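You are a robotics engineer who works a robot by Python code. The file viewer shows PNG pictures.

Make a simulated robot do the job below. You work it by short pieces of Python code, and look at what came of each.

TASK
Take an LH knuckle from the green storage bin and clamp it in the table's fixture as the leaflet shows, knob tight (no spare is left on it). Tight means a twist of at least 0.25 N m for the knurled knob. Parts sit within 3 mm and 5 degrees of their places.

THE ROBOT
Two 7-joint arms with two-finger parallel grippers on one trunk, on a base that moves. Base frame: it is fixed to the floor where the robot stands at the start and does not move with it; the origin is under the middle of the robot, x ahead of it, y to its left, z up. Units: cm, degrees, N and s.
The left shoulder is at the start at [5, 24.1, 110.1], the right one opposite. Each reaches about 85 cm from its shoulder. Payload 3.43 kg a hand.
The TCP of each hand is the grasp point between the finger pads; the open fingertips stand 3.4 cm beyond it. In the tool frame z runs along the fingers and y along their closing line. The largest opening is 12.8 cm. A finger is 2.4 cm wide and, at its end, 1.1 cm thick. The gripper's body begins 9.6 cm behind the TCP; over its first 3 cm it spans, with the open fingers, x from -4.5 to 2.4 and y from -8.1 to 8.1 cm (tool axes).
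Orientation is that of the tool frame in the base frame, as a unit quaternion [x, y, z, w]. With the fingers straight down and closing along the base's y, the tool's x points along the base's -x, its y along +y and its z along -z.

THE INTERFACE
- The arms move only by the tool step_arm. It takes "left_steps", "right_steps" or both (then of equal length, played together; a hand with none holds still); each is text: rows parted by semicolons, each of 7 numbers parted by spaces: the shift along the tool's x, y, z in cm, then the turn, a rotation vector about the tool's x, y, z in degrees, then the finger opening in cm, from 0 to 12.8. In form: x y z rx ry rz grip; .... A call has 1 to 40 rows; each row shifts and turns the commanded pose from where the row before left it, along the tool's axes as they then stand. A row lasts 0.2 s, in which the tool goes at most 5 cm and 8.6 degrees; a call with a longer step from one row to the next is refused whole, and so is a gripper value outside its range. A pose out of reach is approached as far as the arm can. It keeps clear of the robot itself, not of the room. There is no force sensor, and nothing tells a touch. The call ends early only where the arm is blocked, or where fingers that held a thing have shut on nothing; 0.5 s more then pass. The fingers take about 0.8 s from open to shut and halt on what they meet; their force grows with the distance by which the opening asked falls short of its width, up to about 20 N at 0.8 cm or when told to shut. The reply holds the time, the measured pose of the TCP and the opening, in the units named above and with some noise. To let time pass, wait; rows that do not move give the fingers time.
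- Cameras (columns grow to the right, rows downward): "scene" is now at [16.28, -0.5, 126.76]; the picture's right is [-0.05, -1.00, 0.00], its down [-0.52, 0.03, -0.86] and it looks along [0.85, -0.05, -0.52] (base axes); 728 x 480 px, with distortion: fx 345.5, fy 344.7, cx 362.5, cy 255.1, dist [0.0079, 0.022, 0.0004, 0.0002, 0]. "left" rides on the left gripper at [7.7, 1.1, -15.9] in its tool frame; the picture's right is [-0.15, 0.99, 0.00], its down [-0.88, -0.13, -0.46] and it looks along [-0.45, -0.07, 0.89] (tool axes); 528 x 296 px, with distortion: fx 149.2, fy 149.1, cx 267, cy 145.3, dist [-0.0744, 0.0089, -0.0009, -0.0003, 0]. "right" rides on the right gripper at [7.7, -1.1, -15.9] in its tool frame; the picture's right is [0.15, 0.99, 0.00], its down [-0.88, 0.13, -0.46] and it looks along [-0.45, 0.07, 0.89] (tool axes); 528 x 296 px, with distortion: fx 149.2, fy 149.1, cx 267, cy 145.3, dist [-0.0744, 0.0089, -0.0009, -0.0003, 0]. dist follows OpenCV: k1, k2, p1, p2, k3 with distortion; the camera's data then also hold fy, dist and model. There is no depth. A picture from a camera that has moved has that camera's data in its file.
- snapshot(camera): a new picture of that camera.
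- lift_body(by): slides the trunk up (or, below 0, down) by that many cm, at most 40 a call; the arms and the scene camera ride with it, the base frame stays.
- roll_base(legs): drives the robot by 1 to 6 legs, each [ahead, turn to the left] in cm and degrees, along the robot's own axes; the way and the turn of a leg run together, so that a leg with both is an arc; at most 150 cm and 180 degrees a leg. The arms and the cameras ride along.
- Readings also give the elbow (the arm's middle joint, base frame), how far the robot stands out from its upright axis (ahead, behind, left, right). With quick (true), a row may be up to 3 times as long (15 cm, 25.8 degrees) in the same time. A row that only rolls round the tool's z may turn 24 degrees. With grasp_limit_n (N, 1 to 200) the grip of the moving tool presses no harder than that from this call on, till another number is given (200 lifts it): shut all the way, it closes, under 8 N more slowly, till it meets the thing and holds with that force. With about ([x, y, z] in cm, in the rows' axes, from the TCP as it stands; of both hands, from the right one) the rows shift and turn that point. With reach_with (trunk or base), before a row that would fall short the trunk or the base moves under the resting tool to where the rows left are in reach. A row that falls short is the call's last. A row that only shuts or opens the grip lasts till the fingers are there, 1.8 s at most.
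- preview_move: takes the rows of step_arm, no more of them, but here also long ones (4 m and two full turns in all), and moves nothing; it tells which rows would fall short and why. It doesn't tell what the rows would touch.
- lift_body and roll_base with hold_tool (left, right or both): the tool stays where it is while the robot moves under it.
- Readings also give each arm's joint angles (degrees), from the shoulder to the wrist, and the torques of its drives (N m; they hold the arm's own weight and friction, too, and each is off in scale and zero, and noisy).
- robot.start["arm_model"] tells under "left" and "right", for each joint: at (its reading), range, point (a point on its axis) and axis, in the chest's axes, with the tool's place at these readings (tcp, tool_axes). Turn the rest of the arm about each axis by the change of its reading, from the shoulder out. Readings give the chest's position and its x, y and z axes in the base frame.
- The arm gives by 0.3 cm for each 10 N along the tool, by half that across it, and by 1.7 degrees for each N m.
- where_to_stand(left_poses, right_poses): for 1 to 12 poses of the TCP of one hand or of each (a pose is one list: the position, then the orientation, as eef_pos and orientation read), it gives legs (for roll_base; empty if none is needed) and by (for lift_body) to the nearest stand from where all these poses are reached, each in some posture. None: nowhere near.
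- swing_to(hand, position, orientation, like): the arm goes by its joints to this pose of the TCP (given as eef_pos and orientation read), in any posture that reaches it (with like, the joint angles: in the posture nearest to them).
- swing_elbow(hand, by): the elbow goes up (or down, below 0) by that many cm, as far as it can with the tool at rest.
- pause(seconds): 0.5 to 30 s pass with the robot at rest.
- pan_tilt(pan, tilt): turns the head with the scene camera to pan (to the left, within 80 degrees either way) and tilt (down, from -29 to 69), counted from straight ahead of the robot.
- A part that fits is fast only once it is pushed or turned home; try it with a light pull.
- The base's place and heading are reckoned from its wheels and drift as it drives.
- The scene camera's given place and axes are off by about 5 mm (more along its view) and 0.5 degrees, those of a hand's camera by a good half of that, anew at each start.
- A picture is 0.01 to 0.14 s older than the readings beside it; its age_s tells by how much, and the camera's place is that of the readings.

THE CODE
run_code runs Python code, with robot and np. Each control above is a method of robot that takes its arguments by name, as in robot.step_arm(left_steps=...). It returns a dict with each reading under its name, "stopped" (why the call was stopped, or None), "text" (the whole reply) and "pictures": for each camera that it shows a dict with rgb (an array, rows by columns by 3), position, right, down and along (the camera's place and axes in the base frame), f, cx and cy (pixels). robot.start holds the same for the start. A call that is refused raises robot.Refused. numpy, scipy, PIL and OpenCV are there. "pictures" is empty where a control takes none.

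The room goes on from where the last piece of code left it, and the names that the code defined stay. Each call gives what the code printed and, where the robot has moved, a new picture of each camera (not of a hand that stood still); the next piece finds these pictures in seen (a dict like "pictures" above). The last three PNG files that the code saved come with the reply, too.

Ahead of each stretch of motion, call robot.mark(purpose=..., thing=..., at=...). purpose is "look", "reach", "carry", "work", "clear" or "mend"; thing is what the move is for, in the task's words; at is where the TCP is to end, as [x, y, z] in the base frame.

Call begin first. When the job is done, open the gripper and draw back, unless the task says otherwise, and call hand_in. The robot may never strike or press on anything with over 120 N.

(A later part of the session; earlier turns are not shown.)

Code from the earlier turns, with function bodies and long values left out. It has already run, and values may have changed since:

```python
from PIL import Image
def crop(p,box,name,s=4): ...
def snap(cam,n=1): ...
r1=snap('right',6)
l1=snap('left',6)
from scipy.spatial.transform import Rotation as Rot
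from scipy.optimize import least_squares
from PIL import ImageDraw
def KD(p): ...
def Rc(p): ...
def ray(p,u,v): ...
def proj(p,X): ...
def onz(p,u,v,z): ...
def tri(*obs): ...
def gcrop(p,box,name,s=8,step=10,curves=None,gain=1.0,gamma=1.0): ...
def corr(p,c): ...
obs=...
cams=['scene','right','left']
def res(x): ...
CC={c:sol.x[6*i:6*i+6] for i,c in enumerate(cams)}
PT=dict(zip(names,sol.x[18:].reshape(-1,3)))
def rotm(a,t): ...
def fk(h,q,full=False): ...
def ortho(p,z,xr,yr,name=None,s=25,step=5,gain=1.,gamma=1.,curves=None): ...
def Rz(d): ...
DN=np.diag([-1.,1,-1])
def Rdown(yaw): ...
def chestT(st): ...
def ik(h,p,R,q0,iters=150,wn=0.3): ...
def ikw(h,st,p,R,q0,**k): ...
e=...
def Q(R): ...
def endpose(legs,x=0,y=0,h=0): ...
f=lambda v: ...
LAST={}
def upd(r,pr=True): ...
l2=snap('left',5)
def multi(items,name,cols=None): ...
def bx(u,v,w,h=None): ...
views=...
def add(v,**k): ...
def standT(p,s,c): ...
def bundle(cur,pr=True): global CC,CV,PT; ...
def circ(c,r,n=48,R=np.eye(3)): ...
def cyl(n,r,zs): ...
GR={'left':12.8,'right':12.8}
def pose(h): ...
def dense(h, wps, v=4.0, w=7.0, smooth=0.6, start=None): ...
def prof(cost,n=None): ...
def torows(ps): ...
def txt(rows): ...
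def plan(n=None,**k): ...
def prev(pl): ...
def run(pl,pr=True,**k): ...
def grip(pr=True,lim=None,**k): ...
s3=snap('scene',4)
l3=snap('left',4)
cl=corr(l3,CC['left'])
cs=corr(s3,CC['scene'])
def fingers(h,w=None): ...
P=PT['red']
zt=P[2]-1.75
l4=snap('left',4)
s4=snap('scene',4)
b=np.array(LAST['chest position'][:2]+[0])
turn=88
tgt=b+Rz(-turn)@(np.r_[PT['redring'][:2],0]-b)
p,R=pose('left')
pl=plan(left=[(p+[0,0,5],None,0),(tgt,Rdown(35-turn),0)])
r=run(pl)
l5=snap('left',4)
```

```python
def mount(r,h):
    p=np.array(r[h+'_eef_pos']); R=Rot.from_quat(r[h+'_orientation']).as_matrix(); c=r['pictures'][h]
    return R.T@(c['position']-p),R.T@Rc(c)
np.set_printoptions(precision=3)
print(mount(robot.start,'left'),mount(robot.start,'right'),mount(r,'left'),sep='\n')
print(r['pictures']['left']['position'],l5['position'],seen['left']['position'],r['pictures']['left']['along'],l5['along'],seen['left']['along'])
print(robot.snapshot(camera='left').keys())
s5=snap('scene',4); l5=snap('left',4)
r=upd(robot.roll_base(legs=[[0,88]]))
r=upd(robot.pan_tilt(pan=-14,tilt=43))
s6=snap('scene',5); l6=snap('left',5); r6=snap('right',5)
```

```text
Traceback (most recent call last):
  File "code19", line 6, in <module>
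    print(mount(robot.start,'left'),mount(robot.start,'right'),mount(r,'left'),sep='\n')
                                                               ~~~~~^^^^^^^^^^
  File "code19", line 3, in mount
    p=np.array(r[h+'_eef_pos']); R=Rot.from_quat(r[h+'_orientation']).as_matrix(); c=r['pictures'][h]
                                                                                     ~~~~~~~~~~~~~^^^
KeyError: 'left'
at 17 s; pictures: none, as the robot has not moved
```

```python
print(mount(robot.start,'left'),mount(robot.start,'right'),sep='\n')
print(r['pictures'].keys(), robot.snapshot(camera='left').keys())
print(mount(dict(LAST,pictures={'left':l5}),'left'))
s5=snap('scene',4); l5b=snap('left',4); print(l5['position'],l5b['position'],l5['along'],l5b['along']); l5=l5b
r=upd(robot.roll_base(legs=[[0,88]]))
r=upd(robot.pan_tilt(pan=-14,tilt=43))
s6=snap('scene',5); l6=snap('left',5); r6=snap('right',5)
print(mount(dict(LAST,pictures={'left':l6}),'left'),mount(dict(LAST,pictures={'right':r6}),'right'),sep='\n')
```

```text
(array([  7.707,   1.377, -15.927]), array([[-0.147, -0.88 , -0.452],
       [ 0.989, -0.131, -0.067],
       [ 0.   , -0.457,  0.89 ]]))
(array([  7.778,  -1.036, -15.94 ]), array([[ 0.147, -0.88 , -0.451],
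       [ 0.989,  0.131,  0.068],
       [-0.001, -0.456,  0.89 ]]))
dict_keys([]) dict_keys(['stopped', 'text', 'taken', 'pictures'])
(array([  7.437,   1.3  , -15.987]), array([[-0.147, -0.881, -0.45 ],
       [ 0.989, -0.132, -0.066],
       [-0.001, -0.455,  0.891]]))
[ 52.92 -81.8  122.96] [ 52.92 -81.8  122.96] [ 0.216 -0.404 -0.889] [ 0.216 -0.404 -0.889]
t 20.7 stopped None base [27.66, -51.99, 24.5] chest [27.71, -51.75, 110.24]
left [ 65.42 -24.33 106.98] ypr [35.022 -0.144  0.075] w 4.86 
   q [ 125.1   22.6 -102.2   84.4  -58.3   95.5 -109.5] tq [14.99 -0.04  4.85 -2.13  0.03  0.08  0.04]
right [ 71.49 -56.61 123.68] ypr [24.237  0.024 -0.112] w 12.82 
   q [ -25.3  146.4   63.3   78.8  138.7 -113.3   42.9] tq [ 8.47  2.    4.08 -4.16 -0.03  0.05  0.03]
t 22.1 stopped None base [27.66, -51.99, 24.5] chest [27.7, -51.73, 110.24]
left [ 65.42 -24.28 106.99] ypr [35.275 -0.109 -0.035] w 4.86 
   q [ 125.1   22.7 -102.2   84.4  -58.3   95.5 -109.5] tq [14.72  0.62  5.19 -2.13  0.04  0.03 -0.04]
right [ 71.48 -56.57 123.68] ypr [24.237  0.024 -0.112] w 12.82 
   q [ -25.3  146.4   63.4   78.9  138.7 -113.3   42.9] tq [ 8.2   2.53  4.11 -4.32 -0.05 -0.03  0.03]
(array([  7.64 ,   1.043, -15.925]), array([[-0.148, -0.88 , -0.45 ],
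       [ 0.989, -0.132, -0.066],
       [-0.001, -0.455,  0.89 ]]))
(array([  7.724,  -1.119, -15.955]), array([[ 0.148, -0.88 , -0.451],
       [ 0.989,  0.131,  0.069],
       [-0.001, -0.457,  0.89 ]]))
at 22 s; pictures: scene, right, left
```

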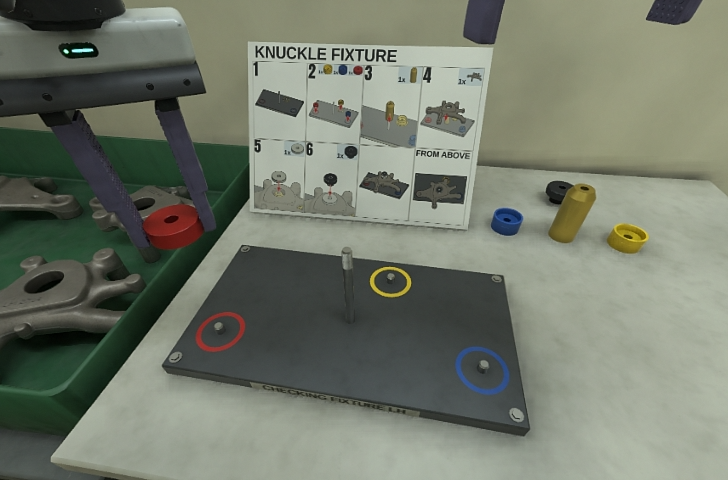

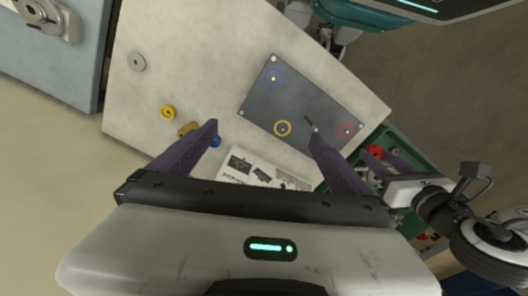

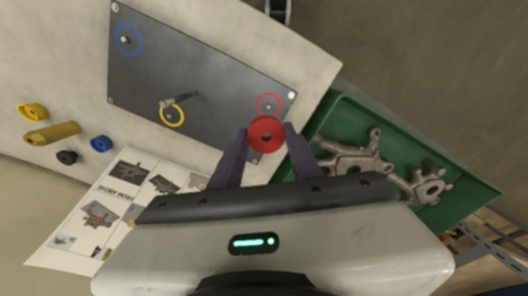

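```python
crop(s6,(245,38,495,232),'a.png',6)
MT={}
for h,sg in (('left',1),('right',-1)):
    M=np.array([[-sg*.148,.989,0],[-.880,-sg*.1317,-.456],[-.451,-sg*.0675,.890]]).T; U,_,Vt=np.linalg.svd(M)
    MT[h]=(np.array([7.7,sg*1.12,-15.93]),U@Vt)
def tcp_of(p,h):
    U,_,Vt=np.linalg.svd(Rc(p)); R=U@Vt@MT[h][1].T; return np.array(p['position'])-R@MT[h][0],R
def ypr(R): return Rot.from_matrix(R@DN).as_euler('ZYX',degrees=True)
for n,p,h in (('l1',l1,'left'),('l2',l2,'left'),('l3',l3,'left'),('l4',l4,'left'),('l5',l5,'left'),('l6',l6,'left'),('r1',r1,'right'),('r6',r6,'right')):
    a,b=tcp_of(p,h); print(n,a,ypr(b))
def pose(h): return tcp_of(snap(h),h)
allp=[PT[n] for n in PT]
gcrop(corr(s6,CC['scene']),(155,170,660,440),'b.png',3,curves=allp,step=20)
multi([(corr(l6,CC['left']),(10,0,310,175),5,dict(curves=allp)),(corr(r6,CC['right']),(120,45,400,160),5,dict(curves=allp))],'c.png',1)
```

```text
l1 [ 43.365   7.741 119.713] [ 0.156 -0.042  0.109]
l2 [ 53.966 -87.305 119.702] [-63.511  -0.018   0.008]
l3 [ 56.093 -99.103  92.517] [-62.233   0.094  -0.005]
l4 [ 56.186 -98.92   88.349] [-61.783   0.118   0.275]
l5 [ 56.638 -88.672 107.046] [-52.829  -0.08   -0.249]
l6 [ 65.491 -24.293 106.979] [35.29  -0.074  0.047]
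r1 [ 37.94  -22.224 123.71 ] [-0.15   0.011  0.056]
r6 [ 71.458 -56.558 123.71 ] [24.242 -0.005 -0.047]
at 22 s; pictures: a.png, b.png, c.png
```

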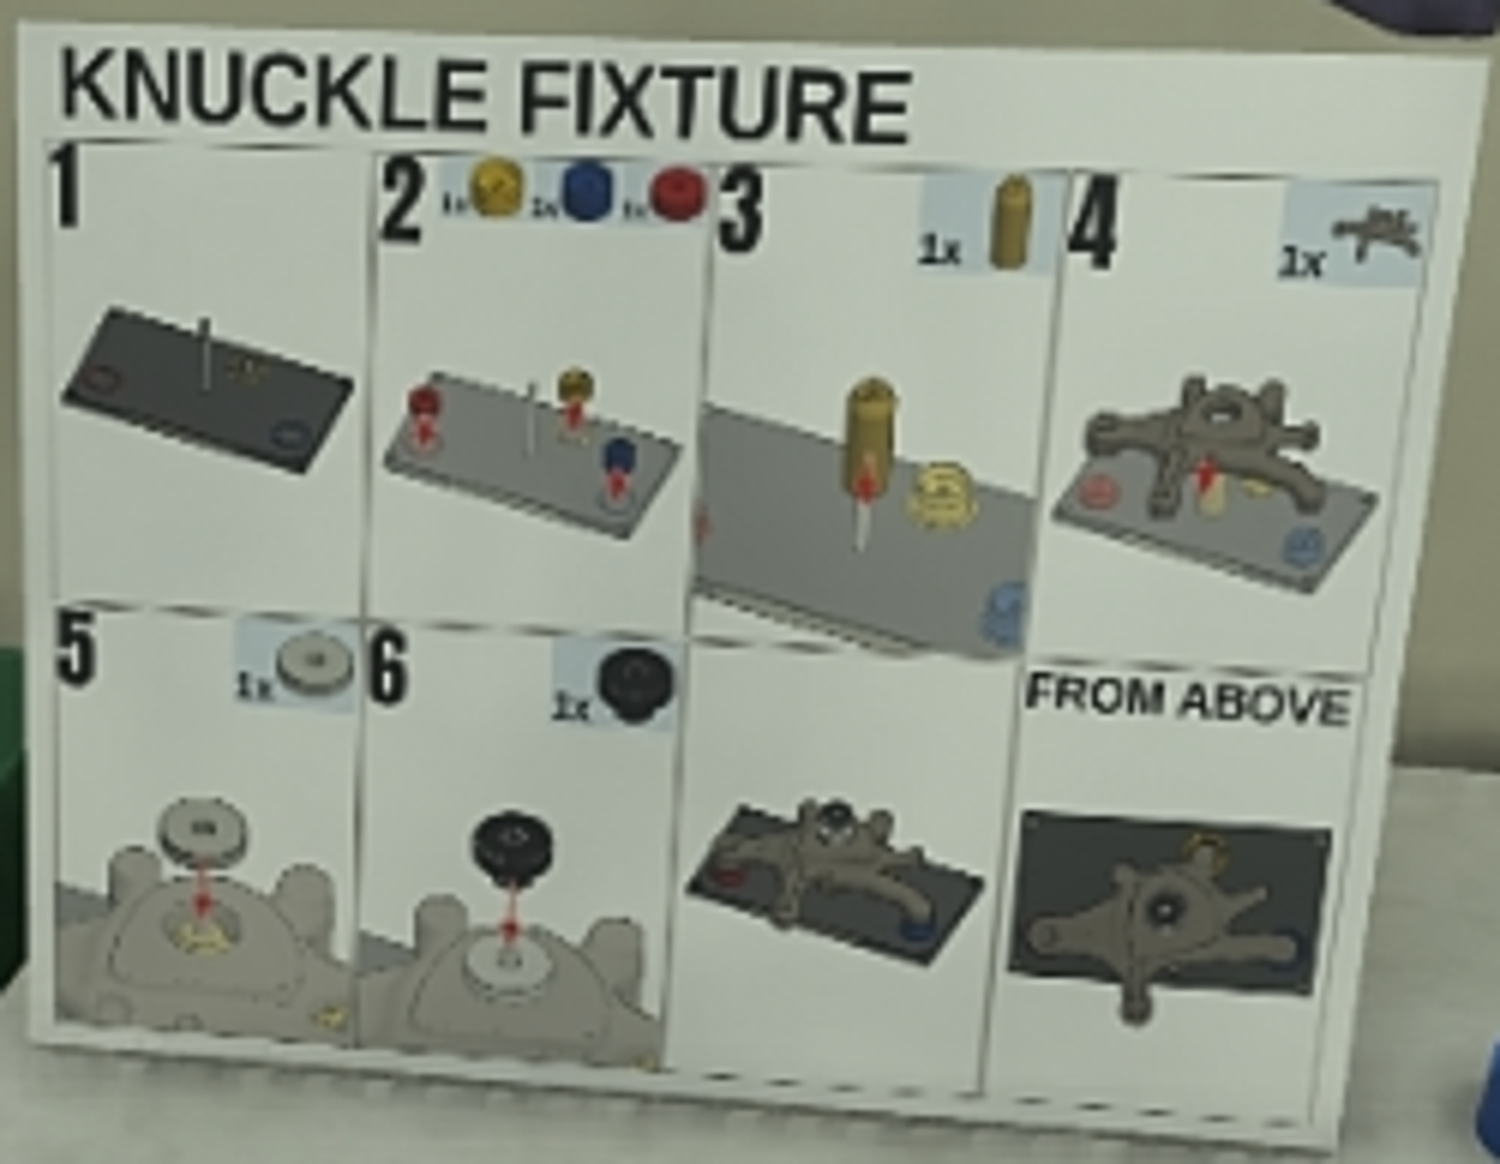

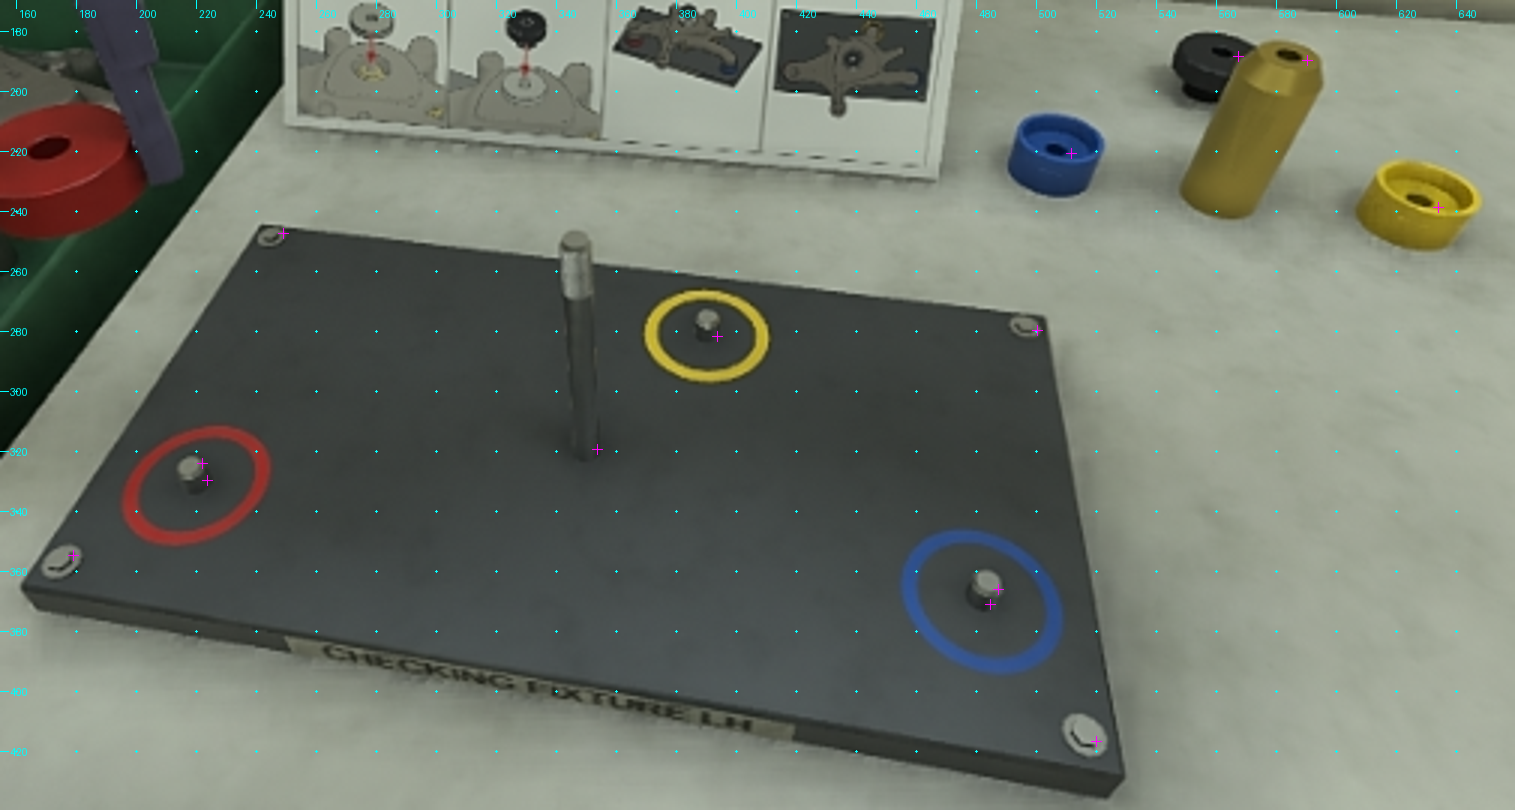

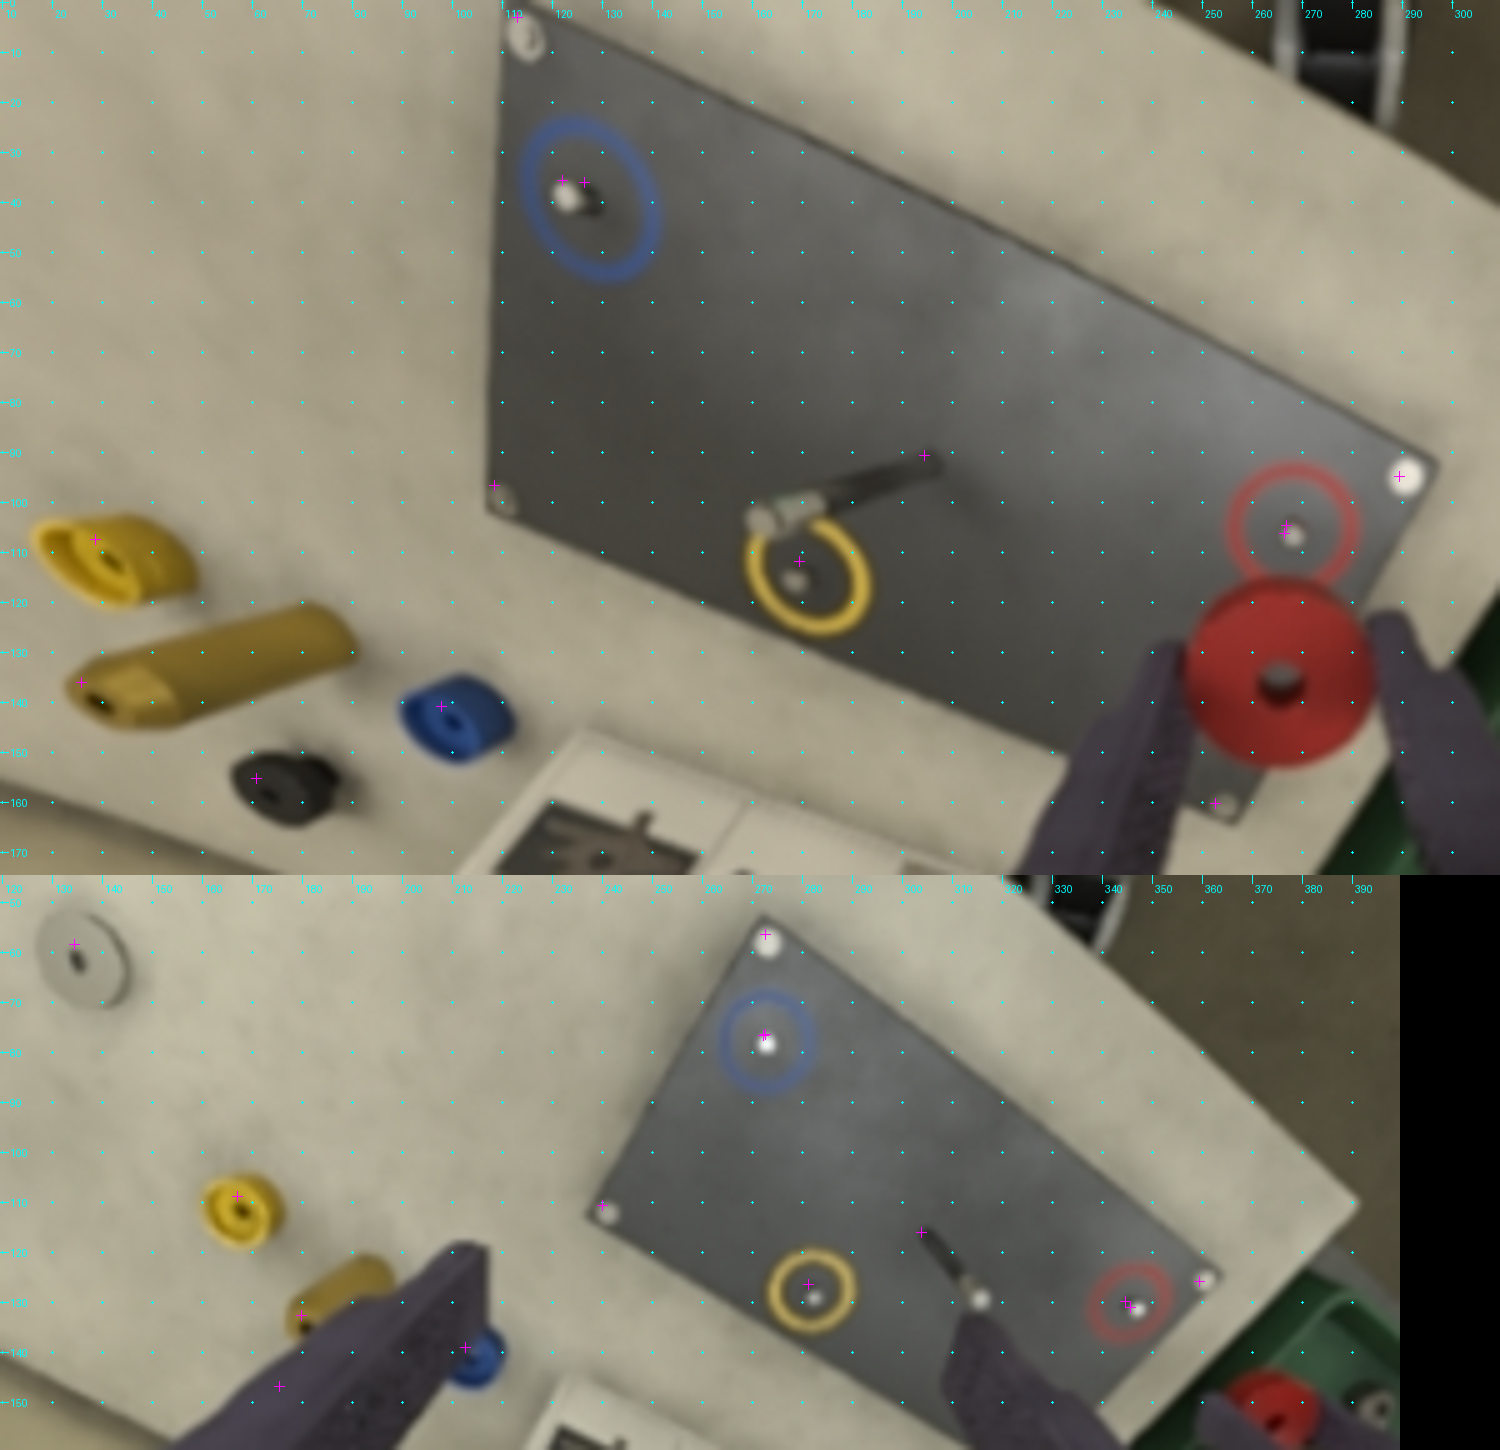

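```python
from scipy.ndimage import map_coordinates
from scipy.optimize import minimize
def samp(a,uv): return map_coordinates(a,[uv[:,1],uv[:,0]],order=1,mode='nearest')
def colmap(p,c):
    a=p['rgb'].astype(float); R,G,B=a[...,0],a[...,1],a[...,2]
    return {'red':R-G,'blue':B-R,'yel':(R+G)/2-B,'lum':a.mean(2)}[c]
def fitring(p,col,c0,r0=2.85,pr=False):
    c=np.array(c0,float); m=colmap(p,col)
    for it in range(3):
        pts=[]; rs=np.linspace(r0-.9,r0+.9,37); ws=[]
        for a in np.linspace(0,2*np.pi,72,endpoint=False):
            d=np.array([np.cos(a),np.sin(a),0]); v=samp(m,proj(p,c+rs[:,None]*d))
            b=max(v[0],v[-1]); pk=v.max()-b
            if pk<12 or abs(v[0]-v[-1])>.35*pk: continue
            w=np.clip(v-b-.3*pk,0,None); pts.append(c+d*(w@rs/w.sum())); ws.append(pk)
        pts=np.array(pts); ws=np.array(ws); pts=pts[ws>.55*np.median(ws)]
        s=least_squares(lambda x:np.linalg.norm(pts[:,:2]-x[:2],axis=1)-x[2],[c[0],c[1],r0],loss='soft_l1',f_scale=.03); c[:2]=s.x[:2]
    if pr: print(col,c,'r',round(s.x[2],3),len(pts),np.std(s.fun).round(3))
    return c
def addrings(v,cols=('red','blue','yel'),guess=None):
    p=corr(views[v][0],CC[views[v][1]]) if v not in CV else CV[v]
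    for col in cols:
        c0=PT[col+'ring'] if not guess else onz(p,*guess[col],PT[col+'ring'][2])
        c=fitring(p,col,c0,pr=True); add(v,**{col+'ring':tuple(proj(p,c)[0])+(.12,)})
views.update(s6=(s6,'scene',2),l6=(l6,'left',2),r6=(r6,'right',2))
addrings('s0');addrings('s1');addrings('s2',['blue']);addrings('r2',['blue','yel']);addrings('r1',['red'])
addrings('s6',guess=dict(red=(220,331),blue=(482,369.5),yel=(390,281)))
addrings('l6',guess=dict(red=(268,105),blue=(128,40),yel=(171,114.5)))
addrings('r6',guess=dict(red=(345.6,130),blue=(273,78),yel=(282,127.5)))
def spots(p,d,name,w=8,s=14):
    ims=[]
    for n,(u,v) in d.items():
        b=bx(u,v,w); im=gcrop(p,b,None,s,step=5); dr=ImageDraw.Draw(im); x,y=(u-b[0]+.5)*s,(v-b[1]+.5)*s
        dr.line([x-6,y,x+6,y],fill='magenta'); dr.line([x,y-6,x,y+6],fill='magenta'); dr.text((60,im.height-12),n,fill='white'); ims.append(im)
    cols=min(len(ims),max(1,1500//ims[0].width)); o=Image.new('RGB',(cols*ims[0].width,-(-len(ims)//cols)*ims[0].height))
    for i,im in enumerate(ims): o.paste(im,(i%cols*im.width,i//cols*im.height))
    o.save(name)
d6=dict(sFL=(175,356.6),sFR=(516,414.3),sBL=(244.8,248.1),sBR=(496.2,278.2),redpin=(217.8,325),bluepin=(483.4,363),yelpin=(390.3,275.6),posttop=(346.2,249.8),bluehole=(507,219.3),yelhole=(627.6,236.2),sleevetop=(584.2,187.8),knob=(562,186.7))
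e6=dict(sFL=(290.8,94.9),sFR=(114.7,6.8),sBL=(254.5,160.5),sBR=(110,99.3),redpin=(268.2,106.7),bluepin=(123,38.7),yelpin=(168.3,115.8),posttop=(161.6,103.7),bluehole=(99.8,143.6),yelhole=(31.7,111.7),sleevetop=(29.3,140.3),knob=(63,158.4))
f6=dict(sFL=(360.6,125.4),sFR=(273,58),sBR=(241,112),redpin=(347,131.2),bluepin=(272.8,78.2),yelpin=(282.4,129),posttop=(315.8,129.3),yelhole=(167.8,111.6),sleevetop=(180.7,135),washer=(135,61.5))
spots(s6,d6,'a.png');spots(l6,e6,'b.png');spots(r6,f6,'c.png')
```

```text
red [ 65.554 -24.41   86.702] r 2.788 72 0.014
blue [ 65.305 -58.051  86.722] r 2.785 67 0.02
yel [ 77.9   -45.719  86.708] r 2.779 50 0.054
red [ 65.515 -24.42   86.702] r 2.781 72 0.012
blue [ 65.242 -58.01   86.722] r 2.77 62 0.034
yel [ 77.891 -45.713  86.708] r 2.771 53 0.05
blue [ 65.299 -58.127  86.722] r 2.794 72 0.005
blue [ 65.386 -58.144  86.722] r 2.755 72 0.024
yel [ 77.973 -45.775  86.708] r 2.764 67 0.022
red [ 65.711 -24.294  86.702] r 2.722 26 0.01
red [ 65.31  -24.033  86.702] r 2.792 72 0.005
blue [ 65.53  -57.695  86.722] r 2.794 72 0.005
yel [ 77.975 -45.189  86.708] r 2.789 72 0.005
red [ 65.582 -24.035  86.702] r 2.789 55 0.01
blue [ 65.908 -57.712  86.722] r 2.785 72 0.012
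yel [ 78.36  -45.222  86.708] r 2.779 58 0.016
red [ 65.423 -23.959  86.702] r 2.759 63 0.02
blue [ 65.657 -57.678  86.722] r 2.768 72 0.018
yel [ 78.153 -45.179  86.708] r 2.752 69 0.012
at 22 s; pictures: a.png, b.png, c.png
```

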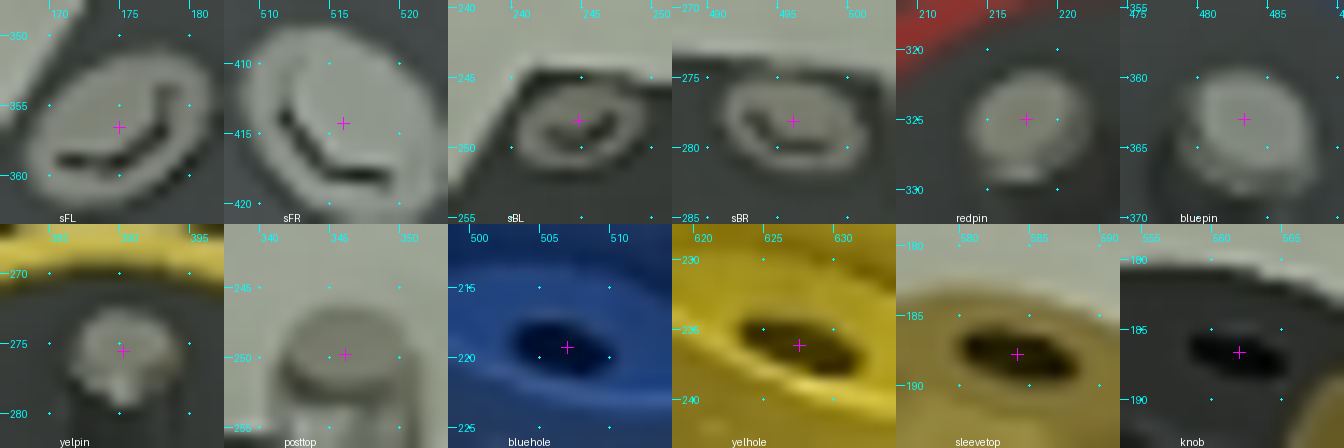

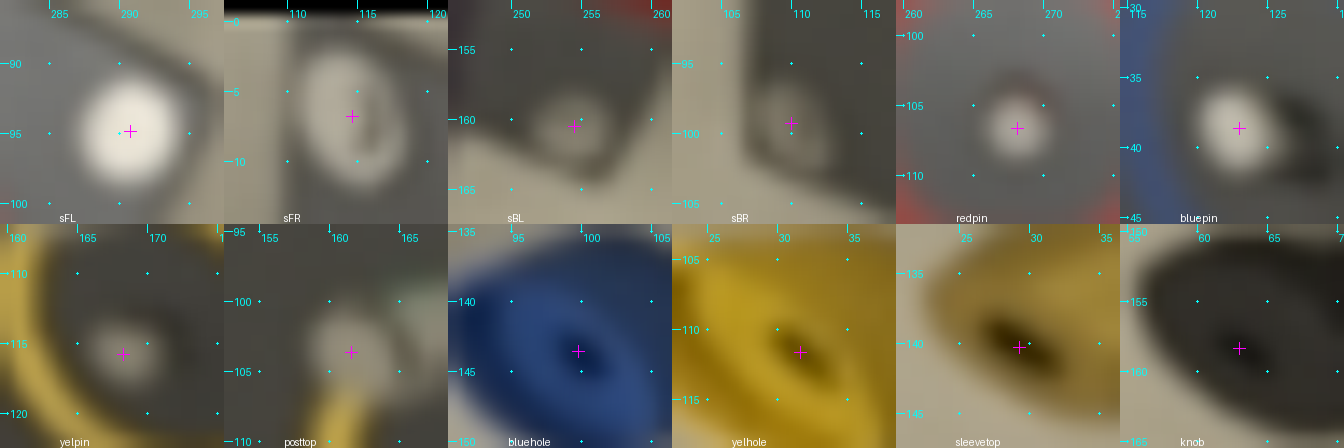

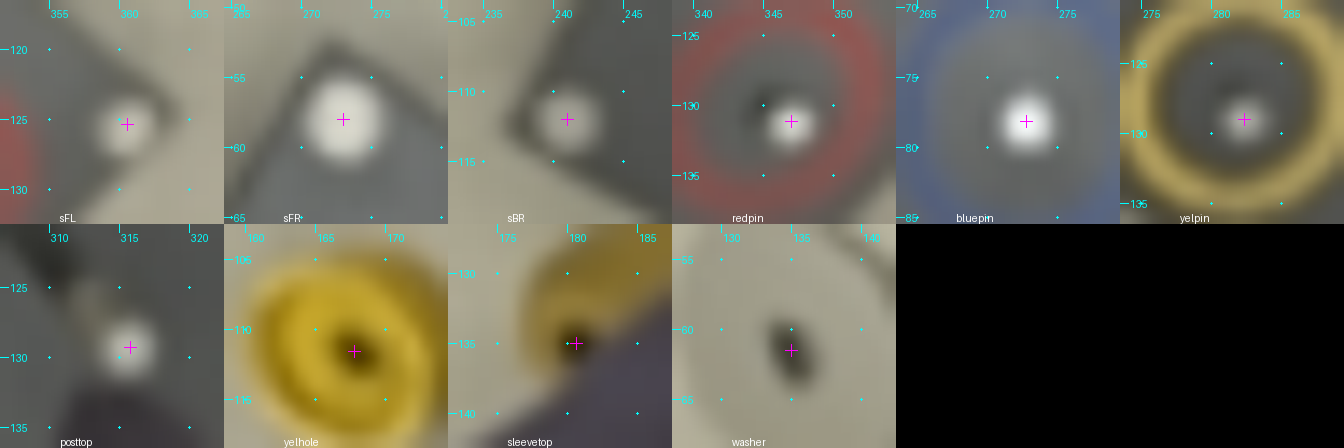

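```python
d6['bluehole']=(506.6,219.3); d6['knob']=(561.9,186.9); d6['posttop']=(346.3,249.3); d6['yelpin']=(390.4,275.2);d6['redpin']=(217.7,324.8);d6['bluepin']=(483.6,362.8)
add('s6',**d6);add('l6',**e6);add('r6',**f6)
add('s6',held6=(170.8,218.6)); add('l6',held6=(265.6,136.5)); add('r6',held6=(374.5,153.8))
add('s1',posttop=(347.3,167.8))
def bundle(cur,pr=True):
    global CC,PT,CV,EV
    names=[n for n in obs if len(obs[n])>=2]; vn=list(views); sts=sorted({v[2] for v in views.values()}-{cur})
    nS=3*len(sts); nV=6*len(vn); ix={n:i for i,n in enumerate(names)}
    vo={v:np.array([(ix[n],o[1],o[2],o[3] if len(o)>3 else .3) for n in names for o in obs[n] if o[0]==v]) for v in vn}
    sv=np.array([[.05,.05,.05,.1,.1,.1] if views[v][1]=='scene' else [.1,.1,.06,.12,.12,.12] for v in vn])
    def unpack(x):
        C={c:x[6*i:6*i+6] for i,c in enumerate(cams)}; S={s:x[18+3*i:21+3*i] for i,s in enumerate(sts)}; S[cur]=np.zeros(3)
        E=x[18+nS:18+nS+nV].reshape(-1,6); P=x[18+nS+nV:].reshape(-1,3); V={}
        for i,k in enumerate(vn):
            key=np.r_[C[views[k][1]]+E[i],S[views[k][2]]].tobytes()
            if (k,key) not in cache: cache[k,key]=standT(corr(views[k][0],C[views[k][1]]+E[i]),S[views[k][2]],(50,-50))
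            V[k]=cache[k,key]
        return C,S,E,P,V
    cache={}
    def res(x):
        C,S,E,P,V=unpack(x); out=[]
        for v in vn:
            a=vo[v]
            if len(a): out.append(((proj(V[v],P[a[:,0].astype(int)])-a[:,1:3])/a[:,3:4]).ravel())
        for c in cams: out.append(C[c]/(np.array([.4,.4,.7,.4,.4,.4])*(1 if c=='scene' else .6)))
        for s in sts: out.append(S[s]/[2,2,1.5])
        out.append((E/sv).ravel())
        zs=np.array([P[ix[n]][2] for n in ['redring','bluering','yelring','postbase']]+[P[ix[n]][2]-.15 for n in ['sFL','sFR','sBL','sBR']])
        out.append((zs-zs.mean())/.03)
        for a,b in (('redring','redpin'),('bluering','bluepin'),('yelring','yelpin'),('postbase','posttop')): out.append((P[ix[a]]-P[ix[b]])[:2]/.015)
        return np.concatenate(out)
    x0=np.r_[np.concatenate([CC[c] for c in cams]),np.zeros(nS+nV),np.concatenate([PT[n] if n in PT else tri(*[(views[o[0]][0],o[1],o[2]) for o in obs[n]])[0] for n in names])]
    sol=least_squares(res,x0,loss='soft_l1',f_scale=2,max_nfev=15)
    CC,S,E,P,CV=unpack(sol.x); PT=dict(zip(names,P)); EV=dict(zip(vn,E))
    cov=np.linalg.inv(sol.jac.T@sol.jac); sd=np.sqrt(np.diag(cov)); sp=sd[18+nS+nV:].reshape(-1,3)
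    print('cost',sol.cost,len(sol.fun)-len(x0),'\n',CC,S)
    if pr:
        for i,n in enumerate(names):
            if pr is True or n in pr: print(n,PT[n],sp[i],[(o[0],(proj(CV[o[0]],PT[n])[0]-o[1:3]).round(1).tolist()) for o in obs[n] if np.abs(proj(CV[o[0]],PT[n])[0]-o[1:3]).max()>.6])
bundle(2); print(EV)
def incam(p,X): return Rc(p).T@(np.array(X)-p['position'])
def fromcam(p,c): return p['position']+Rc(p)@c
hc=incam(CV['l6'],PT['held6']); 
def cam2tool(h,c): return MT[h][0]+MT[h][1]@(CC[h][:3]+Rot.from_rotvec(np.radians(CC[h][3:])).as_matrix()@c)
print('held in tool',cam2tool('left',hc))
```

```text
cost 81.97193177703494 197 
 {'scene': array([ 0.178,  0.093, -0.375,  0.04 ,  0.177,  0.769]), 'right': array([ 0.012, -0.126,  0.176,  0.285,  0.17 ,  0.133]), 'left': array([-0.013, -0.004,  0.083, -0.087, -0.416,  0.441])} {0: array([-0.178,  0.247, -0.131]), 1: array([0.027, 0.059, 0.272]), 2: array([0., 0., 0.])}
redring [ 65.51  -24.36   86.678] [0.176 0.176 0.322] []
redpin [ 65.512 -24.356  87.861] [0.177 0.177 0.321] []
sFL [ 60.947 -20.706  86.829] [0.174 0.184 0.322] []
sFR [ 60.49  -61.163  86.828] [0.159 0.147 0.322] [('s0', [-0.0, 0.6])]
sBL [ 81.37  -20.933  86.828] [0.235 0.212 0.323] [('l6', [-0.0, 0.6])]
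sBR [ 80.924 -61.401  86.824] [0.216 0.181 0.322] []
bluering [ 65.417 -58.021  86.655] [0.164 0.146 0.321] []
bluepin [ 65.424 -58.021  87.819] [0.165 0.147 0.319] [('s6', [0.1, 0.8])]
yelring [ 77.994 -45.647  86.665] [0.198 0.162 0.323] []
red [ 56.141 -99.001  86.419] [0.229 0.259 0.326] []
washer [ 84.673 -99.992  85.85 ] [0.29  0.298 0.327] []
sleevetop [ 95.966 -74.782  94.572] [0.277 0.242 0.303] [('l1', [0.5, 1.2])]
bore [73.673 13.48  81.199] [0.484 0.319 0.453] []
boss1 [82.296  9.511 80.342] [0.562 0.311 0.478] []
boss2 [77.898 20.297 80.981] [0.607 0.366 0.535] []
boss3 [77.653  0.879 79.615] [0.492 0.271 0.465] []
yelhole [ 94.972 -84.543  86.517] [0.28  0.261 0.319] []
bluehole [ 96.84  -65.137  86.496] [0.284 0.225 0.33 ] []
knob [107.457 -76.536  87.928] [0.339 0.284 0.329] []
postbase [ 69.969 -41.076  86.674] [0.176 0.152 0.323] [('s1', [0.6, 0.0])]
yelpin [ 78.    -45.644  87.809] [0.198 0.163 0.326] []
posttop [ 69.962 -41.018  99.572] [0.175 0.148 0.288] []
held6 [ 65.814 -24.663 104.91 ] [0.181 0.18  0.28 ] []
{'s0': array([-0.012,  0.036,  0.004,  0.015,  0.037, -0.02 ]), 's1': array([-0.009,  0.006, -0.017, -0.007,  0.009,  0.037]), 'r1': array([ 0.021, -0.037, -0.003,  0.031, -0.024, -0.009]), 'l1': array([ 0.024,  0.016, -0.004, -0.061, -0.012, -0.006]), 's2': array([-0.013, -0.002, -0.008, -0.   , -0.098, -0.035]), 'l2': array([-0.002,  0.002, -0.002, -0.009,  0.016,  0.003]), 'r2': array([ 0.004,  0.008, -0.018, -0.027,  0.058, -0.037]), 'l3': array([-0.013,  0.016, -0.006, -0.015,  0.003, -0.039]), 's6': array([ 0.038, -0.012,  0.022,  0.034,  0.24 ,  0.155]), 'l6': array([-0.08 , -0.047,  0.021,  0.13 , -0.117,  0.313]), 'r6': array([-0.082, -0.071,  0.031,  0.085, -0.085,  0.241])}
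held in tool [-0.137 -0.389  2.011]
at 22 s; pictures: none, as the robot has not moved
```

```python
def pose(h):
    a,A=tcp_of(snap(h),h); b=np.array(LAST[h+'_eef_pos'],float); B=Rot.from_quat(LAST[h+'_orientation']).as_matrix()
    return (a+b)/2,Rot.from_matrix([A,B]).mean().as_matrix()
meas=pose
CMD={'left':(meas('left')[0],Rdown(35.25)),'right':(meas('right')[0],Rdown(24.25))}
def pose(h): return CMD[h][0].copy(),CMD[h][1].copy()
def run(pl,pr=True,**k):
    r=robot.step_arm(**{h+'_steps':txt(x) for h,x in pl.items()},**k)
    upd(r,False)
    for h,x in pl.items():
        GR[h]=x[-1][6]; p,R=pose(h)
        for row in x: p=p+R@row[:3]; R=R@Rot.from_rotvec(row[3:6],degrees=True).as_matrix()
        CMD[h]=(p,R) if not r['stopped'] else meas(h)
        if pr: show(h)
    if r['stopped']: print('STOPPED',r['text'])
    return r
def show(h):
    p,R=pose(h); m,M=meas(h)
    print(h,'t',LAST['t'],'cmd',p.round(2),ypr(R).round(1),'off',(m-p).round(2),Rot.from_matrix(M@R.T).as_rotvec(degrees=True).round(2),'w',LAST[h+'_width'],'chestz',LAST['chest position'][2],'\n   q',LAST[h+'_joint angles'],'tq',LAST[h+'_joint torques'])
p,R=pose('left'); d=PT['redring']+[0,0,1.75+2.7]-PT['held6']; print(d)
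r=run(plan(left=[(p+d,None,0)]))
s7=snap('scene',5); l7=snap('left',5); r7=snap('right',5)
multi([(corr(l7,CC['left']),bx(267,130,35),8,dict(curves=[circ(PT['redring'],2.79),PT['redpin']])),(corr(s7,CC['scene']),bx(217,320,40),7,dict(curves=[circ(PT['redring'],2.79),PT['redpin'],PT['redring']+[0,0,4.45]])),(corr(r7,CC['right']),bx(350,132,20),10,dict(curves=[circ(PT['redring'],2.79),PT['redpin']]))],'a.png')
```

```text
[ -0.304   0.303 -13.781]
left t 23.7 cmd [ 65.15 -23.98  93.2 ] [35.2  0.   0. ] off [ 0.03 -0.05 -0.03] [ 0.03 -0.04 -0.08] w 4.86 chestz 110.24 
   q [114.0, 25.8, -109.0, 96.8, -69.4, 80.1, -103.7] tq [14.89, 0.73, 5.82, -1.01, -0.04, -0.1, 0.04]
at 24 s; pictures: scene, left, a.png
```

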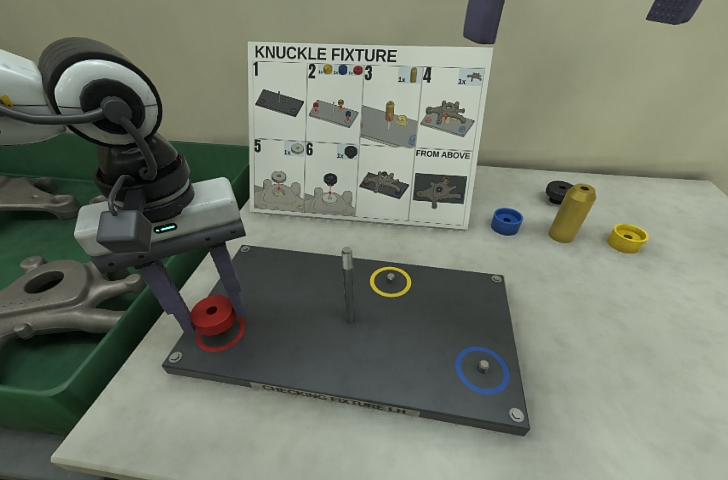

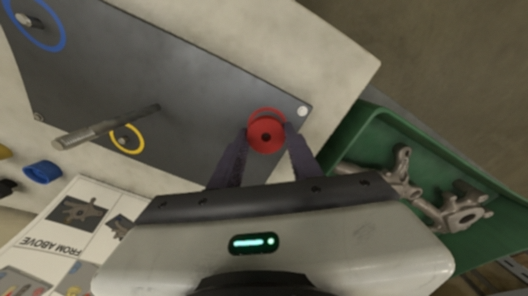

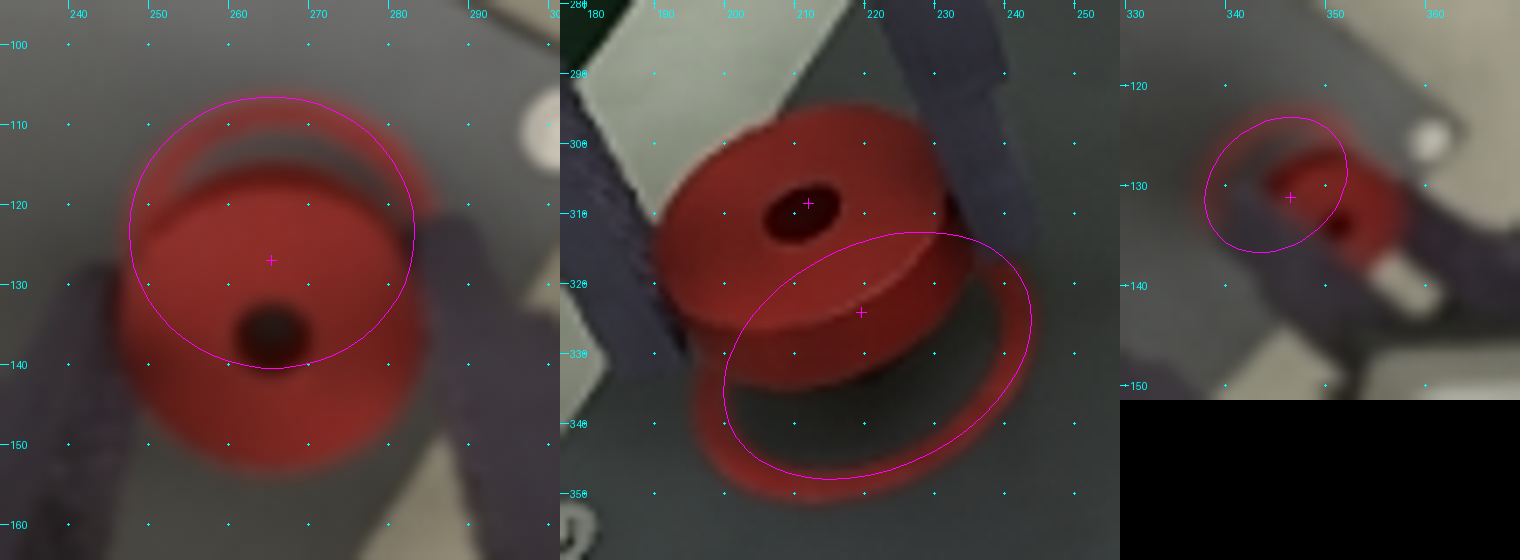

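```python
def locate(p,cam,feats={},rings=('red','blue','yel'),base=None,pr=True):
    q0=corr(p,CC[cam]) if base is None else dict(base,rgb=p['rgb']); q=q0
    for it in range(2):
        X=[PT[n] for n in feats]; U=[feats[n][:2] for n in feats]; S=[feats[n][2] if len(feats[n])>2 else .3 for n in feats]
        for col in rings:
            c=fitring(q,col,PT[col+'ring'],2.79,pr=pr and it==1); X.append(PT[col+'ring']); U.append(proj(q,c)[0]); S.append(.12)
        X=np.array(X);U=np.array(U);S=np.array(S)[:,None]
        s=least_squares(lambda e:np.r_[((proj(corr(q0,e),X)-U)/S).ravel(),e/[.15,.15,.1,.2,.2,.25]],np.zeros(6),loss='soft_l1',f_scale=2); q=corr(q0,s.x)
    if pr: print(cam,'corr',s.x,'res',(proj(q,X)-U).round(1).tolist())
    return q
def blob(p,u,v,r=5,dark=True,ch=None):
    a=p['rgb'].astype(float); a=a.mean(2) if ch is None else a[...,ch]
    for it in range(4):
        ys,xs=np.mgrid[max(0,int(v-r-1)):min(a.shape[0],int(v+r+2)),max(0,int(u-r-1)):min(a.shape[1],int(u+r+2))]; b=a[ys,xs]*(-1 if dark else 1); dd=np.hypot(xs-u,ys-v); m=dd<=r
        bg=np.median(b[m&(dd>r-1.2)]); pk=b[m].max(); w=np.clip(((b-bg)/(pk-bg)-.3)/.4,0,1)*m; u,v=(w*xs).sum()/w.sum(),(w*ys).sum()/w.sum()
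    return (u,v)
L7=locate(l7,'left',dict(sFL=blob(l7,302,111,7,False)+(.2,)))
S7=locate(s7,'scene',base=CV['s6']); R7=locate(r7,'right',rings=('blue','yel'),base=CV['r6'])
hs=blob(s7,211,310,8,ch=0); hl=blob(l7,265.6,136.6,8,ch=0); print(hs,hl)
H,e=tri((S7,*hs),(L7,*hl)); print(H-PT['redpin'],e)
print(fromcam(L7,hc)-PT['redpin'])
for z in (91.0,91.1,91.2): print(z,onz(S7,*hs,z)-PT['redpin'],onz(L7,*hl,z)-PT['redpin'],onz(R7,351.3,133.8,z)-PT['redpin'])
cv=[circ(PT['redring'],2.79),circ(H,2.45),circ(H,.62),circ(H-[0,0,1.75],2.45)]
multi([(L7,bx(267,130,35),8,dict(curves=cv)),(S7,bx(217,320,40),7,dict(curves=cv)),(R7,bx(350,132,20),10,dict(curves=cv))],'a.png')
```

```text
numpy/_core/fromnumeric.py:3860: RuntimeWarning: Mean of empty slice.
  return _methods._mean(a, axis=axis, dtype=dtype,
numpy/_core/_methods.py:144: RuntimeWarning: invalid value encountered in scalar divide
  ret = ret.dtype.type(ret / rcount)
Traceback (most recent call last):
  File "code25", line 18, in <module>
    L7=locate(l7,'left',dict(sFL=blob(l7,302,111,7,False)+(.2,)))
  File "code25", line 7, in locate
    c=fitring(q,col,PT[col+'ring'],2.79,pr=pr and it==1); X.append(PT[col+'ring']); U.append(proj(q,c)[0]); S.append(.12)
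  File "code22", line 18, in fitring
    s=least_squares(lambda x:np.linalg.norm(pts[:,:2]-x[:2],axis=1)-x[2],[c[0],c[1],r0],loss='soft_l1',f_scale=.03); c[:2]=s.x[:2]
  File "code22", line 18, in <lambda>
    s=least_squares(lambda x:np.linalg.norm(pts[:,:2]-x[:2],axis=1)-x[2],[c[0],c[1],r0],loss='soft_l1',f_scale=.03); c[:2]=s.x[:2]
                                            ~~~^^^^^^
IndexError: too many indices for array: array is 1-dimensional, but 2 were indexed
at 24 s; pictures: none, as the robot has not moved
```

```python
def fitring(p,col,c0,r0=2.79,pr=False):
    c=np.array(c0,float); m=colmap(p,col); Hh,Ww=m.shape
    for it in range(3):
        pts=[]; rs=np.linspace(r0-.7,r0+.7,29); ws=[]
        for a in np.linspace(0,2*np.pi,72,endpoint=False):
            d=np.array([np.cos(a),np.sin(a),0]); uv=proj(p,c+rs[:,None]*d)
            if uv.min()<0 or uv[:,0].max()>Ww-1 or uv[:,1].max()>Hh-1: continue
            v=samp(m,uv); b=max(v[0],v[-1]); pk=v.max()-b
            if pk<10 or abs(v[0]-v[-1])>.35*pk: continue
            w=np.clip(v-b-.3*pk,0,None); pts.append(c+d*(w@rs/w.sum())); ws.append(pk)
        if len(pts)<14: return None
        pts=np.array(pts); ws=np.array(ws); pts=pts[ws>.55*np.median(ws)]
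        s=least_squares(lambda x:np.r_[np.linalg.norm(pts[:,:2]-x[:2],axis=1)-x[2],[x[2]-r0]*10],[c[0],c[1],r0],loss='soft_l1',f_scale=.03); c[:2]=s.x[:2]
    if pr: print(col,c,'r',round(s.x[2],3),len(pts),np.std(s.fun).round(3))
    return c
def locate(p,cam,feats={},rings=('red','blue','yel'),base=None,pr=True):
    q0=corr(p,CC[cam]) if base is None else dict(base,rgb=p['rgb']); q=q0
    for it in range(2):
        X=[PT[n] for n in feats]; U=[feats[n][:2] for n in feats]; S=[feats[n][2] if len(feats[n])>2 else .3 for n in feats]
        for col in rings:
            c=fitring(q,col,PT[col+'ring'],2.79,pr=pr and it==1)
            if c is not None: X.append(PT[col+'ring']); U.append(proj(q,c)[0]); S.append(.12)
        X=np.array(X);U=np.array(U);S=np.array(S)[:,None]
        s=least_squares(lambda e:np.r_[((proj(corr(q0,e),X)-U)/S).ravel(),e/[.15,.15,.1,.2,.2,.25]],np.zeros(6),loss='soft_l1',f_scale=2); q=corr(q0,s.x)
    if pr: print(cam,'corr',s.x,'res',(proj(q,X)-U).round(1).tolist())
    return q
L7=locate(l7,'left',dict(sFL=blob(l7,302,111,7,False)+(.2,)))
S7=locate(s7,'scene',base=CV['s6']); R7=locate(r7,'right',rings=('blue','yel'),base=CV['r6'])
hs=blob(s7,211,310,8,ch=0); hl=blob(l7,265.6,136.6,8,ch=0); print(hs,hl)
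H,e=tri((S7,*hs),(L7,*hl)); print(H-PT['redpin'],e)
print(fromcam(L7,hc)-PT['redpin'])
for z in (91.0,91.1,91.2): print(z,onz(S7,*hs,z)-PT['redpin'],onz(L7,*hl,z)-PT['redpin'],onz(R7,351.3,133.8,z)-PT['redpin'])
cv=[circ(PT['redring'],2.79),circ(H,2.45),circ(H,.62),circ(H-[0,0,1.75],2.45)]
multi([(L7,bx(267,130,35),8,dict(curves=cv)),(S7,bx(217,320,40),7,dict(curves=cv)),(R7,bx(350,132,20),10,dict(curves=cv))],'a.png')
```

```text
blue [ 65.418 -58.02   86.655] r 2.809 48 0.01
yel [ 77.995 -45.631  86.665] r 2.788 56 0.029
left corr [-0.143 -0.211 -0.044  0.115 -0.188  0.289] res [[0.0, 0.0], [0.0, 0.0], [-0.0, -0.0]]
red [ 65.511 -24.363  86.678] r 2.792 40 0.005
blue [ 65.414 -58.022  86.655] r 2.798 72 0.005
yel [ 77.999 -45.639  86.665] r 2.794 72 0.005
scene corr [ 0.006 -0.029  0.004 -0.022 -0.     0.03 ] res [[-0.0, -0.0], [-0.0, -0.0], [0.0, 0.0]]
blue [ 65.421 -58.014  86.655] r 2.778 69 0.021
yel [ 77.988 -45.655  86.665] r 2.745 70 0.017
right corr [-0.001 -0.001 -0.017  0.006  0.01  -0.016] res [[-0.0, -0.0], [0.0, 0.0]]
(np.float64(211.19433713140006), np.float64(310.0268472785956)) (np.float64(265.56931744712296), np.float64(136.83919830054492))
[-0.066 -0.2    3.29 ] [[-0.0, 0.1], [-0.1, 0.1]]
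[-0.003 -0.162  3.108]
91.0 [ 0.047 -0.1    3.139] [-0.013 -0.169  3.139] [-0.262 -0.165  3.139]
91.1 [-0.022 -0.168  3.239] [-0.054 -0.187  3.239] [-0.263 -0.24   3.239]
91.2 [-0.09  -0.235  3.339] [-0.095 -0.205  3.339] [-0.264 -0.315  3.339]
at 24 s; pictures: a.png
```

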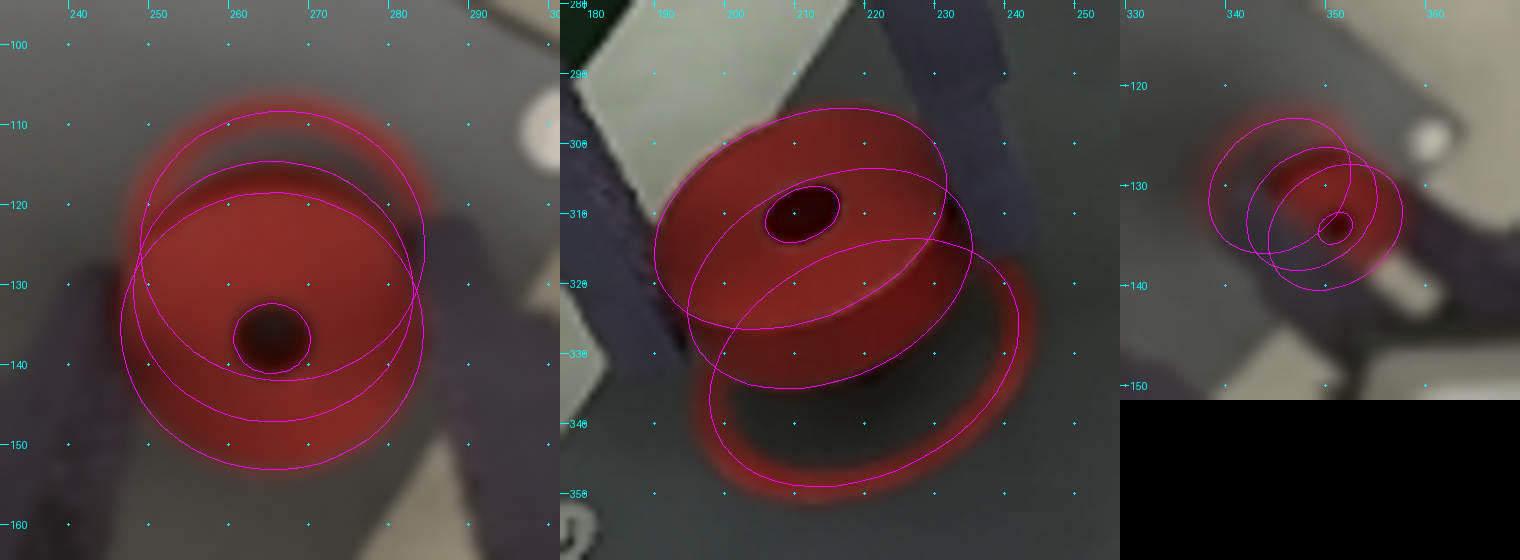

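```python
p,R=pose('left'); d=np.array([.04,.18,0])
r=run(plan(left=[(p+d-[0,0,.8],None,0),(p+d-[0,0,2.72],None,0)],v=.8))
s8=snap('scene',4); l8=snap('left',4)
L8=locate(l8,'left',dict(sFL=blob(l8,*proj(corr(l8,CC['left']),PT['sFL'])[0],8,False)+(.2,)))
S8=locate(s8,'scene',base=CV['s6'])
H0=PT['redring']+[0,0,1.75]
hs=blob(s8,*proj(S8,H0)[0],8,ch=0); hl=blob(l8,265.6,136.6,8,ch=0); print(hs,hl, tri((S8,*hs),(L8,265.57,136.8))[0]-H0)
cv=[circ(H0,2.45),circ(H0,.62),circ(H0-[0,0,1.75],2.45)]
multi([(L8,bx(267,130,35),8,dict(curves=cv)),(S8,bx(217,320,40),7,dict(curves=cv))],'a.png')
```

```text
left t 25.0 cmd [ 65.19 -23.8   90.48] [35.2  0.   0. ] off [-0.03 -0.05 -0.02] [-0.13 -0.08 -0.02] w 4.86 chestz 110.24 
   q [111.4, 26.2, -110.3, 97.5, -72.1, 77.5, -103.4] tq [15.07, 0.51, 5.08, -1.29, -0.12, 0.58, 0.0]
blue [ 65.417 -58.039  86.655] r 2.793 28 0.006
yel [ 77.986 -45.653  86.665] r 2.785 58 0.033
left corr [-0.117 -0.079  0.054  0.047 -0.156  0.484] res [[-0.1, 0.0], [0.0, -0.0], [0.0, 0.0]]
blue [ 65.416 -58.022  86.655] r 2.798 72 0.005
yel [ 77.996 -45.644  86.665] r 2.793 72 0.005
scene corr [ 0.009 -0.002  0.029  0.004  0.03   0.02 ] res [[-0.0, -0.0], [0.0, 0.0]]
(np.float64(215.51643666554466), np.float64(321.8963872994502)) (np.float64(265.7955346650999), np.float64(137.79631805718765)) [-0.009  0.038  0.132]
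at 25 s; pictures: scene, left, a.png
```

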